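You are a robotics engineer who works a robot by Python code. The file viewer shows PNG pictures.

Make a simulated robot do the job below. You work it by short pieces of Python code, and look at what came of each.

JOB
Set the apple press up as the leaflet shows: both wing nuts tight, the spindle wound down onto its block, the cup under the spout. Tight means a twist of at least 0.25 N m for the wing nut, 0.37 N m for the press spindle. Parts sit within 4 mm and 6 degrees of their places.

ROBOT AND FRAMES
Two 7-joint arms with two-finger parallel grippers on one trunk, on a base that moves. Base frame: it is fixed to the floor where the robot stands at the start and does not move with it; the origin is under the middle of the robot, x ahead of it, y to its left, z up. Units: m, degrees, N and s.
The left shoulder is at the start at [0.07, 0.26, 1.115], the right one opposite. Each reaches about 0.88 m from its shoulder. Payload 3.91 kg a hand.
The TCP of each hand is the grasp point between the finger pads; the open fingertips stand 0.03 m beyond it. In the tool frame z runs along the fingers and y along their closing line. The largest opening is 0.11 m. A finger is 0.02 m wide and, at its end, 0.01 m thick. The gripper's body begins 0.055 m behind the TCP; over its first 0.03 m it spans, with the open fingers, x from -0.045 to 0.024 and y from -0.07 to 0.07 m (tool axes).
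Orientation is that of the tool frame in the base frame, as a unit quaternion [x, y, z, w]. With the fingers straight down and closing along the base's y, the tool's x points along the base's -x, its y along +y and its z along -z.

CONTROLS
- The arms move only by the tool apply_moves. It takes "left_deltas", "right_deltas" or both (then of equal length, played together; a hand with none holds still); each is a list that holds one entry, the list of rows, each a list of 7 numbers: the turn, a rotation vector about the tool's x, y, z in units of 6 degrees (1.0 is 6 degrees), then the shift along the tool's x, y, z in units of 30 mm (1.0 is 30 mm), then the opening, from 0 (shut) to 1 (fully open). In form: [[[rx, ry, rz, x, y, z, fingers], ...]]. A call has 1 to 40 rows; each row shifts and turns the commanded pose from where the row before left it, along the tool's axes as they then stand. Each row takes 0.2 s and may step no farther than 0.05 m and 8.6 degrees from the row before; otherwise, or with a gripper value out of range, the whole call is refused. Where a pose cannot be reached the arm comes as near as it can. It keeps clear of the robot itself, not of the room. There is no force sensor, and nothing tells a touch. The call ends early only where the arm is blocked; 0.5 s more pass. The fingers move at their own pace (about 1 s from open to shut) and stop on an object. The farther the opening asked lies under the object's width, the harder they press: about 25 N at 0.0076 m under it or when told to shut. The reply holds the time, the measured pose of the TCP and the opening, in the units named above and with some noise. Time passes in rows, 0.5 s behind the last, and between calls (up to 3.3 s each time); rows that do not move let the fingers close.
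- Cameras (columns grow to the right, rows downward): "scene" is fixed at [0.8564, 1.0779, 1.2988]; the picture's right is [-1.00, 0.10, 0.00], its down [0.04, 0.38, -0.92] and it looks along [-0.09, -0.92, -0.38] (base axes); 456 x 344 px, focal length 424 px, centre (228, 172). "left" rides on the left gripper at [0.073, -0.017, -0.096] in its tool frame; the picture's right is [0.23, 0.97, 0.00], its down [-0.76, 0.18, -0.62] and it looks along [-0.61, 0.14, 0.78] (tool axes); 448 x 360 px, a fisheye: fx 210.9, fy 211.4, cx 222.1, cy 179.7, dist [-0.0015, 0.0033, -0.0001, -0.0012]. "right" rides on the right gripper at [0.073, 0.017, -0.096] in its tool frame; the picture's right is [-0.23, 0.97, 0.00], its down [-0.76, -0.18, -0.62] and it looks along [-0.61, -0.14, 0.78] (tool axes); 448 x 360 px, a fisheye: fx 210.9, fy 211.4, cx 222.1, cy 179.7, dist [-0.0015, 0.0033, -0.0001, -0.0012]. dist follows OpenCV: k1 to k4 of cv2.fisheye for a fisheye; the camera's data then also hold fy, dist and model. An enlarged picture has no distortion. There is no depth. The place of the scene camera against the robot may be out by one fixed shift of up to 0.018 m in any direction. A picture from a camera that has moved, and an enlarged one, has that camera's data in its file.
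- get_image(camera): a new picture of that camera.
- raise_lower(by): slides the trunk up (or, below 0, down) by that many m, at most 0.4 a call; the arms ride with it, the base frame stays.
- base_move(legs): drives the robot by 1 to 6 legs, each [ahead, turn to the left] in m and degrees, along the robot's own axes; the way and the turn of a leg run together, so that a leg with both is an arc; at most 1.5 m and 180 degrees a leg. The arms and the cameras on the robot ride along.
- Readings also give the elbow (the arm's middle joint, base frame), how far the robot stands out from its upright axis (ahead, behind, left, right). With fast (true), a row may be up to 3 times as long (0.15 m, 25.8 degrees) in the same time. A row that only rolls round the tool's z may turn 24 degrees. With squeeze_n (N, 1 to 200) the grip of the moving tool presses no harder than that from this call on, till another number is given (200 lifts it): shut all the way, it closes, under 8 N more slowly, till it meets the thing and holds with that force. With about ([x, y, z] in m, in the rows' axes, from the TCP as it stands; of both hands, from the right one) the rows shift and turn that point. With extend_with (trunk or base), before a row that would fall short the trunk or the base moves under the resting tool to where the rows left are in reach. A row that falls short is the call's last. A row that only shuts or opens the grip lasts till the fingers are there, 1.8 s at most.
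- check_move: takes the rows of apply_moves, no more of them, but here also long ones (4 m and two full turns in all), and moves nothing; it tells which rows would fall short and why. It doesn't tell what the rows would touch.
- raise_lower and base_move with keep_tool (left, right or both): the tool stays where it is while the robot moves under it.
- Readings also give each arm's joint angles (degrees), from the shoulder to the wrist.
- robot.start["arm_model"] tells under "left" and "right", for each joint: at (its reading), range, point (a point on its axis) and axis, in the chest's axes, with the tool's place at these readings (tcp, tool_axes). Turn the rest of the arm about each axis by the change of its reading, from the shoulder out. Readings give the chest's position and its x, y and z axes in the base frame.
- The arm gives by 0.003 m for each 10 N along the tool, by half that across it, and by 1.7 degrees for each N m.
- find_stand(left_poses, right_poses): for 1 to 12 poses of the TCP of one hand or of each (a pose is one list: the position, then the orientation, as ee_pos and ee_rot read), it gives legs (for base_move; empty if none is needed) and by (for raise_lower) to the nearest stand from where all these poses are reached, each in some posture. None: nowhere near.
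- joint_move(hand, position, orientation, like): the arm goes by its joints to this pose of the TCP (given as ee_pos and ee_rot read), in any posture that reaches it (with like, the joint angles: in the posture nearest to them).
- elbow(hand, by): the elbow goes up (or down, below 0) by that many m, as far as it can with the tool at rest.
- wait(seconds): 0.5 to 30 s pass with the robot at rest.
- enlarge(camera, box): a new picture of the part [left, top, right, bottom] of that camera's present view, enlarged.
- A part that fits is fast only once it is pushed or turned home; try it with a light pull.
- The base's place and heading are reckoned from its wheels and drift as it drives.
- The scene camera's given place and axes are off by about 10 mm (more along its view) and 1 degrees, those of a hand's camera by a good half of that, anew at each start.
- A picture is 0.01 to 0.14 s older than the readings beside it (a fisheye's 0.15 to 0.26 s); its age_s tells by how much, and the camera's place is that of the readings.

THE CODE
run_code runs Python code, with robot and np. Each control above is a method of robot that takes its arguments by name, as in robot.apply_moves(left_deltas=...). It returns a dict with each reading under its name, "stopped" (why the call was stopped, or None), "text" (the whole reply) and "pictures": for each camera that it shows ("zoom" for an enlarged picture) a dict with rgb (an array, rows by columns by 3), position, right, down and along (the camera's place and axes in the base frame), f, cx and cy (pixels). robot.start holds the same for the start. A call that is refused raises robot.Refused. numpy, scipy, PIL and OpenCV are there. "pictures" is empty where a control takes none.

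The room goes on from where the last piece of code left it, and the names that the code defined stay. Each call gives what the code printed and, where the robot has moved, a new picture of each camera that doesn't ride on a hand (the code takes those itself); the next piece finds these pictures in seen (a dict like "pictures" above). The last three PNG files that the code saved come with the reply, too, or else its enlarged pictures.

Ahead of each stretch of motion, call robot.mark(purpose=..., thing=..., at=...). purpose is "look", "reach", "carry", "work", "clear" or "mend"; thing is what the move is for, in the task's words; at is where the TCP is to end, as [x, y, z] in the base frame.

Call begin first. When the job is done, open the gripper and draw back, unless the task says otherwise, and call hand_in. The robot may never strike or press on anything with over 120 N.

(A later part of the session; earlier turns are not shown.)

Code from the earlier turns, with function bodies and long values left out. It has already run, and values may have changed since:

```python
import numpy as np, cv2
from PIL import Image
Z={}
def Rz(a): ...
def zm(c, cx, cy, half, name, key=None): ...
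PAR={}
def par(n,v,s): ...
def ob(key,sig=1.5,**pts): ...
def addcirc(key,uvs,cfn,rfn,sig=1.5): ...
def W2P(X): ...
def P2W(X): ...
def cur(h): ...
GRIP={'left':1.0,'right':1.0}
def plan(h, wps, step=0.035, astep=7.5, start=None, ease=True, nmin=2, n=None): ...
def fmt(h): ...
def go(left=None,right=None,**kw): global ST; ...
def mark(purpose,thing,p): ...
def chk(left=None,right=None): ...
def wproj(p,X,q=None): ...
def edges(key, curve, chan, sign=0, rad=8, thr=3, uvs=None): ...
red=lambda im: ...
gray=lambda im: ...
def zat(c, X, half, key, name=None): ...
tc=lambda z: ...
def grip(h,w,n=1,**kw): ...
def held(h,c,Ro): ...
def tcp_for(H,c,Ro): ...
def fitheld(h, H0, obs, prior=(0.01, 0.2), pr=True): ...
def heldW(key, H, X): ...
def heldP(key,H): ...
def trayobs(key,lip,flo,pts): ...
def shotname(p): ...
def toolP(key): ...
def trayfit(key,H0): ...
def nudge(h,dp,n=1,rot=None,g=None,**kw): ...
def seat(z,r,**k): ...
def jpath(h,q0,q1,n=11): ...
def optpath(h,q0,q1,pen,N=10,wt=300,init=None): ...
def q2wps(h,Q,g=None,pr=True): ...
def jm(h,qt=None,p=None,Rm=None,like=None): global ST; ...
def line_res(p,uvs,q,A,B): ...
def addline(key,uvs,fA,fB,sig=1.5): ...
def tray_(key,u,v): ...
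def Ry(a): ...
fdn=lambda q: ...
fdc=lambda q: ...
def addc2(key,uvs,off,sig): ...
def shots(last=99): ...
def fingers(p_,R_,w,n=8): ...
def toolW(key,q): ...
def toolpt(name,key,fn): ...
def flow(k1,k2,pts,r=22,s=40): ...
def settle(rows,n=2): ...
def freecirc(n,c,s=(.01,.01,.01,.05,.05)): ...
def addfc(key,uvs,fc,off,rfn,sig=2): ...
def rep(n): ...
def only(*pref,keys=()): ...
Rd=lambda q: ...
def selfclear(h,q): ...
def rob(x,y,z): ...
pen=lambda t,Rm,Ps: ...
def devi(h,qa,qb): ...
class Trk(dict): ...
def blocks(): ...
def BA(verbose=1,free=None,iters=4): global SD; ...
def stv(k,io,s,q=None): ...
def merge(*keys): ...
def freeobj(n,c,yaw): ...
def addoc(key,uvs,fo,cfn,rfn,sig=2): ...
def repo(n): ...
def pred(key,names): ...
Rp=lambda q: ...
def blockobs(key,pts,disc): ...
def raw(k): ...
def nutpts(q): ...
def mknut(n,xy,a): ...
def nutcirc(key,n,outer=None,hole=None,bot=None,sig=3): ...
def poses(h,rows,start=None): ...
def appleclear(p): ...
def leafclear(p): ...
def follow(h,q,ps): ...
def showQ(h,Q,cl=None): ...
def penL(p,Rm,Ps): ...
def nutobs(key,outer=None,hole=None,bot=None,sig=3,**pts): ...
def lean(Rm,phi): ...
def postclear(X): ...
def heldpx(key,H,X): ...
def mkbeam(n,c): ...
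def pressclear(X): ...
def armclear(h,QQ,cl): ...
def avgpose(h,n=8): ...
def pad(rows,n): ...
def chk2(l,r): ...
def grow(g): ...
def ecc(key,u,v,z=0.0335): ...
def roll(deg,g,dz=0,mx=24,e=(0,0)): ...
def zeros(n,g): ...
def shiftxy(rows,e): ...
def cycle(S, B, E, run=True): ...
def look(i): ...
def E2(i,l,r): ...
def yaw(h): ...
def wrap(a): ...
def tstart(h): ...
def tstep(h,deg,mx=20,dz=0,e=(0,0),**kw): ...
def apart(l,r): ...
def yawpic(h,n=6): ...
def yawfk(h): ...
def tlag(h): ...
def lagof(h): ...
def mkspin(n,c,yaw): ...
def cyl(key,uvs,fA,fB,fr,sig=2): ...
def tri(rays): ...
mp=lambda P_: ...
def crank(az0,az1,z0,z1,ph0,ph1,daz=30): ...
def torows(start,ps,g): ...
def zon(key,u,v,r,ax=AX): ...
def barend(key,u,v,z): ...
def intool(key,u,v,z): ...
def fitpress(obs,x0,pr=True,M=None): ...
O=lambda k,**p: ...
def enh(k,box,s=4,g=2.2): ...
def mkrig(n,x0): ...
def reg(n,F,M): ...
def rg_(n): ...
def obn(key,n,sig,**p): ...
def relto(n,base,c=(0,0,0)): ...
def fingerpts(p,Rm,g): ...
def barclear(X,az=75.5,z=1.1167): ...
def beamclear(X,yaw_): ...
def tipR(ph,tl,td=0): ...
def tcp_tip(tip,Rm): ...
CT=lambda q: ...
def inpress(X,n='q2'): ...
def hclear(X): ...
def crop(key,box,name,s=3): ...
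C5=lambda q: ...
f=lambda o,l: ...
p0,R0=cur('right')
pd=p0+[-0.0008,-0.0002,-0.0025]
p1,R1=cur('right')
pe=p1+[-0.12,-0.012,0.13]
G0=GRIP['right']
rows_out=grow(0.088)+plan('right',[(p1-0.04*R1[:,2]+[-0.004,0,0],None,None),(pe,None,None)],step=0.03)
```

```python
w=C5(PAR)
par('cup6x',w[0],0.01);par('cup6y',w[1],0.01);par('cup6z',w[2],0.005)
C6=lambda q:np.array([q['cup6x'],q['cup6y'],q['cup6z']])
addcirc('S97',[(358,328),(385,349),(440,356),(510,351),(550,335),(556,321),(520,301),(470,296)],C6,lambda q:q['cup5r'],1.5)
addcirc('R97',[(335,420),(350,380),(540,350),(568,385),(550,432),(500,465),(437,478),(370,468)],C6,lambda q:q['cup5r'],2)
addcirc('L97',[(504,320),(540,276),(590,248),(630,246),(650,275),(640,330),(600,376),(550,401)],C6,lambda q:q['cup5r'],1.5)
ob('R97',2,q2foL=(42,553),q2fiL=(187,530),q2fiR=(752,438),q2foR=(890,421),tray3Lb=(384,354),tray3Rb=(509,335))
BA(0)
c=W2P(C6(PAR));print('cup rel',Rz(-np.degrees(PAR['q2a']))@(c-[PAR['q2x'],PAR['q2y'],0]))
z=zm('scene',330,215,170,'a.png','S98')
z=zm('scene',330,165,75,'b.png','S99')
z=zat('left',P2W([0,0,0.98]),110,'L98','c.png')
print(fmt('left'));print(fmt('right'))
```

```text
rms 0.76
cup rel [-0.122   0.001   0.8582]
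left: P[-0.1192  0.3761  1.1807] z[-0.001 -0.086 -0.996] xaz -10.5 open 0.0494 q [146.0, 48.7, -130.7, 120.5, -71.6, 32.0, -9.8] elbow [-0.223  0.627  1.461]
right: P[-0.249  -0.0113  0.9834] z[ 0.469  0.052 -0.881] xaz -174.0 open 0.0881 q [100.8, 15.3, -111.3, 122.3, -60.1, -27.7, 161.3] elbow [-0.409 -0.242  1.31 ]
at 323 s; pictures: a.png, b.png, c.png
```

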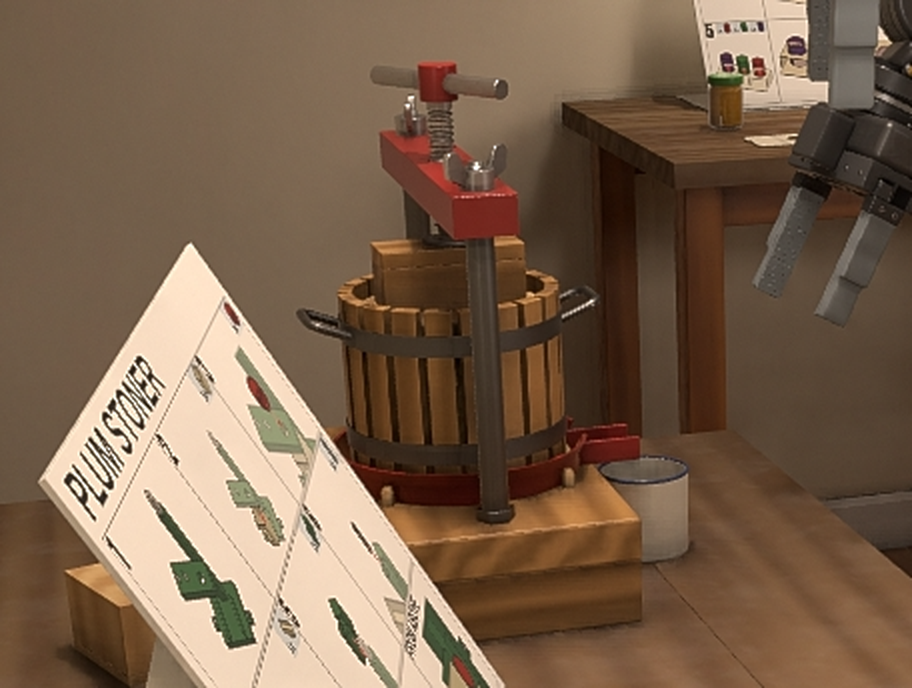

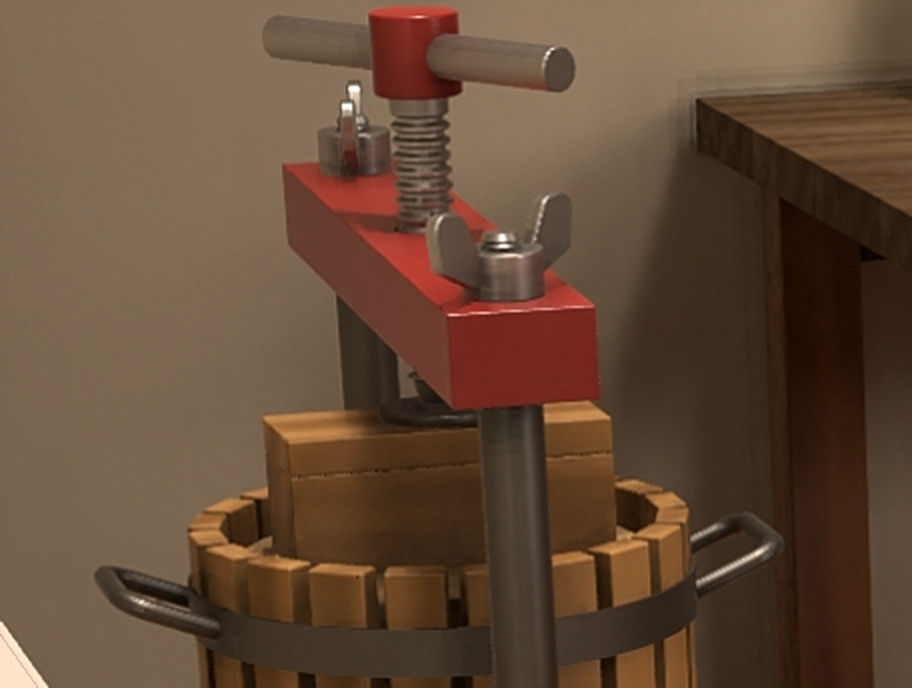

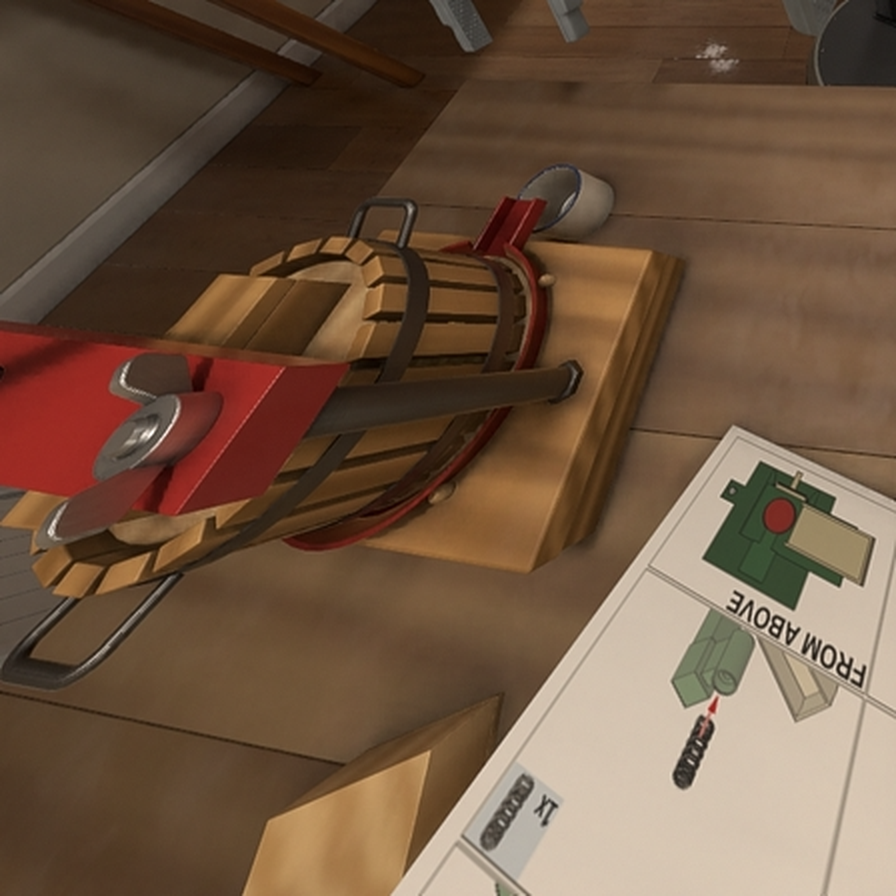

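Request:
hand_in()

```text
Handed in.
```

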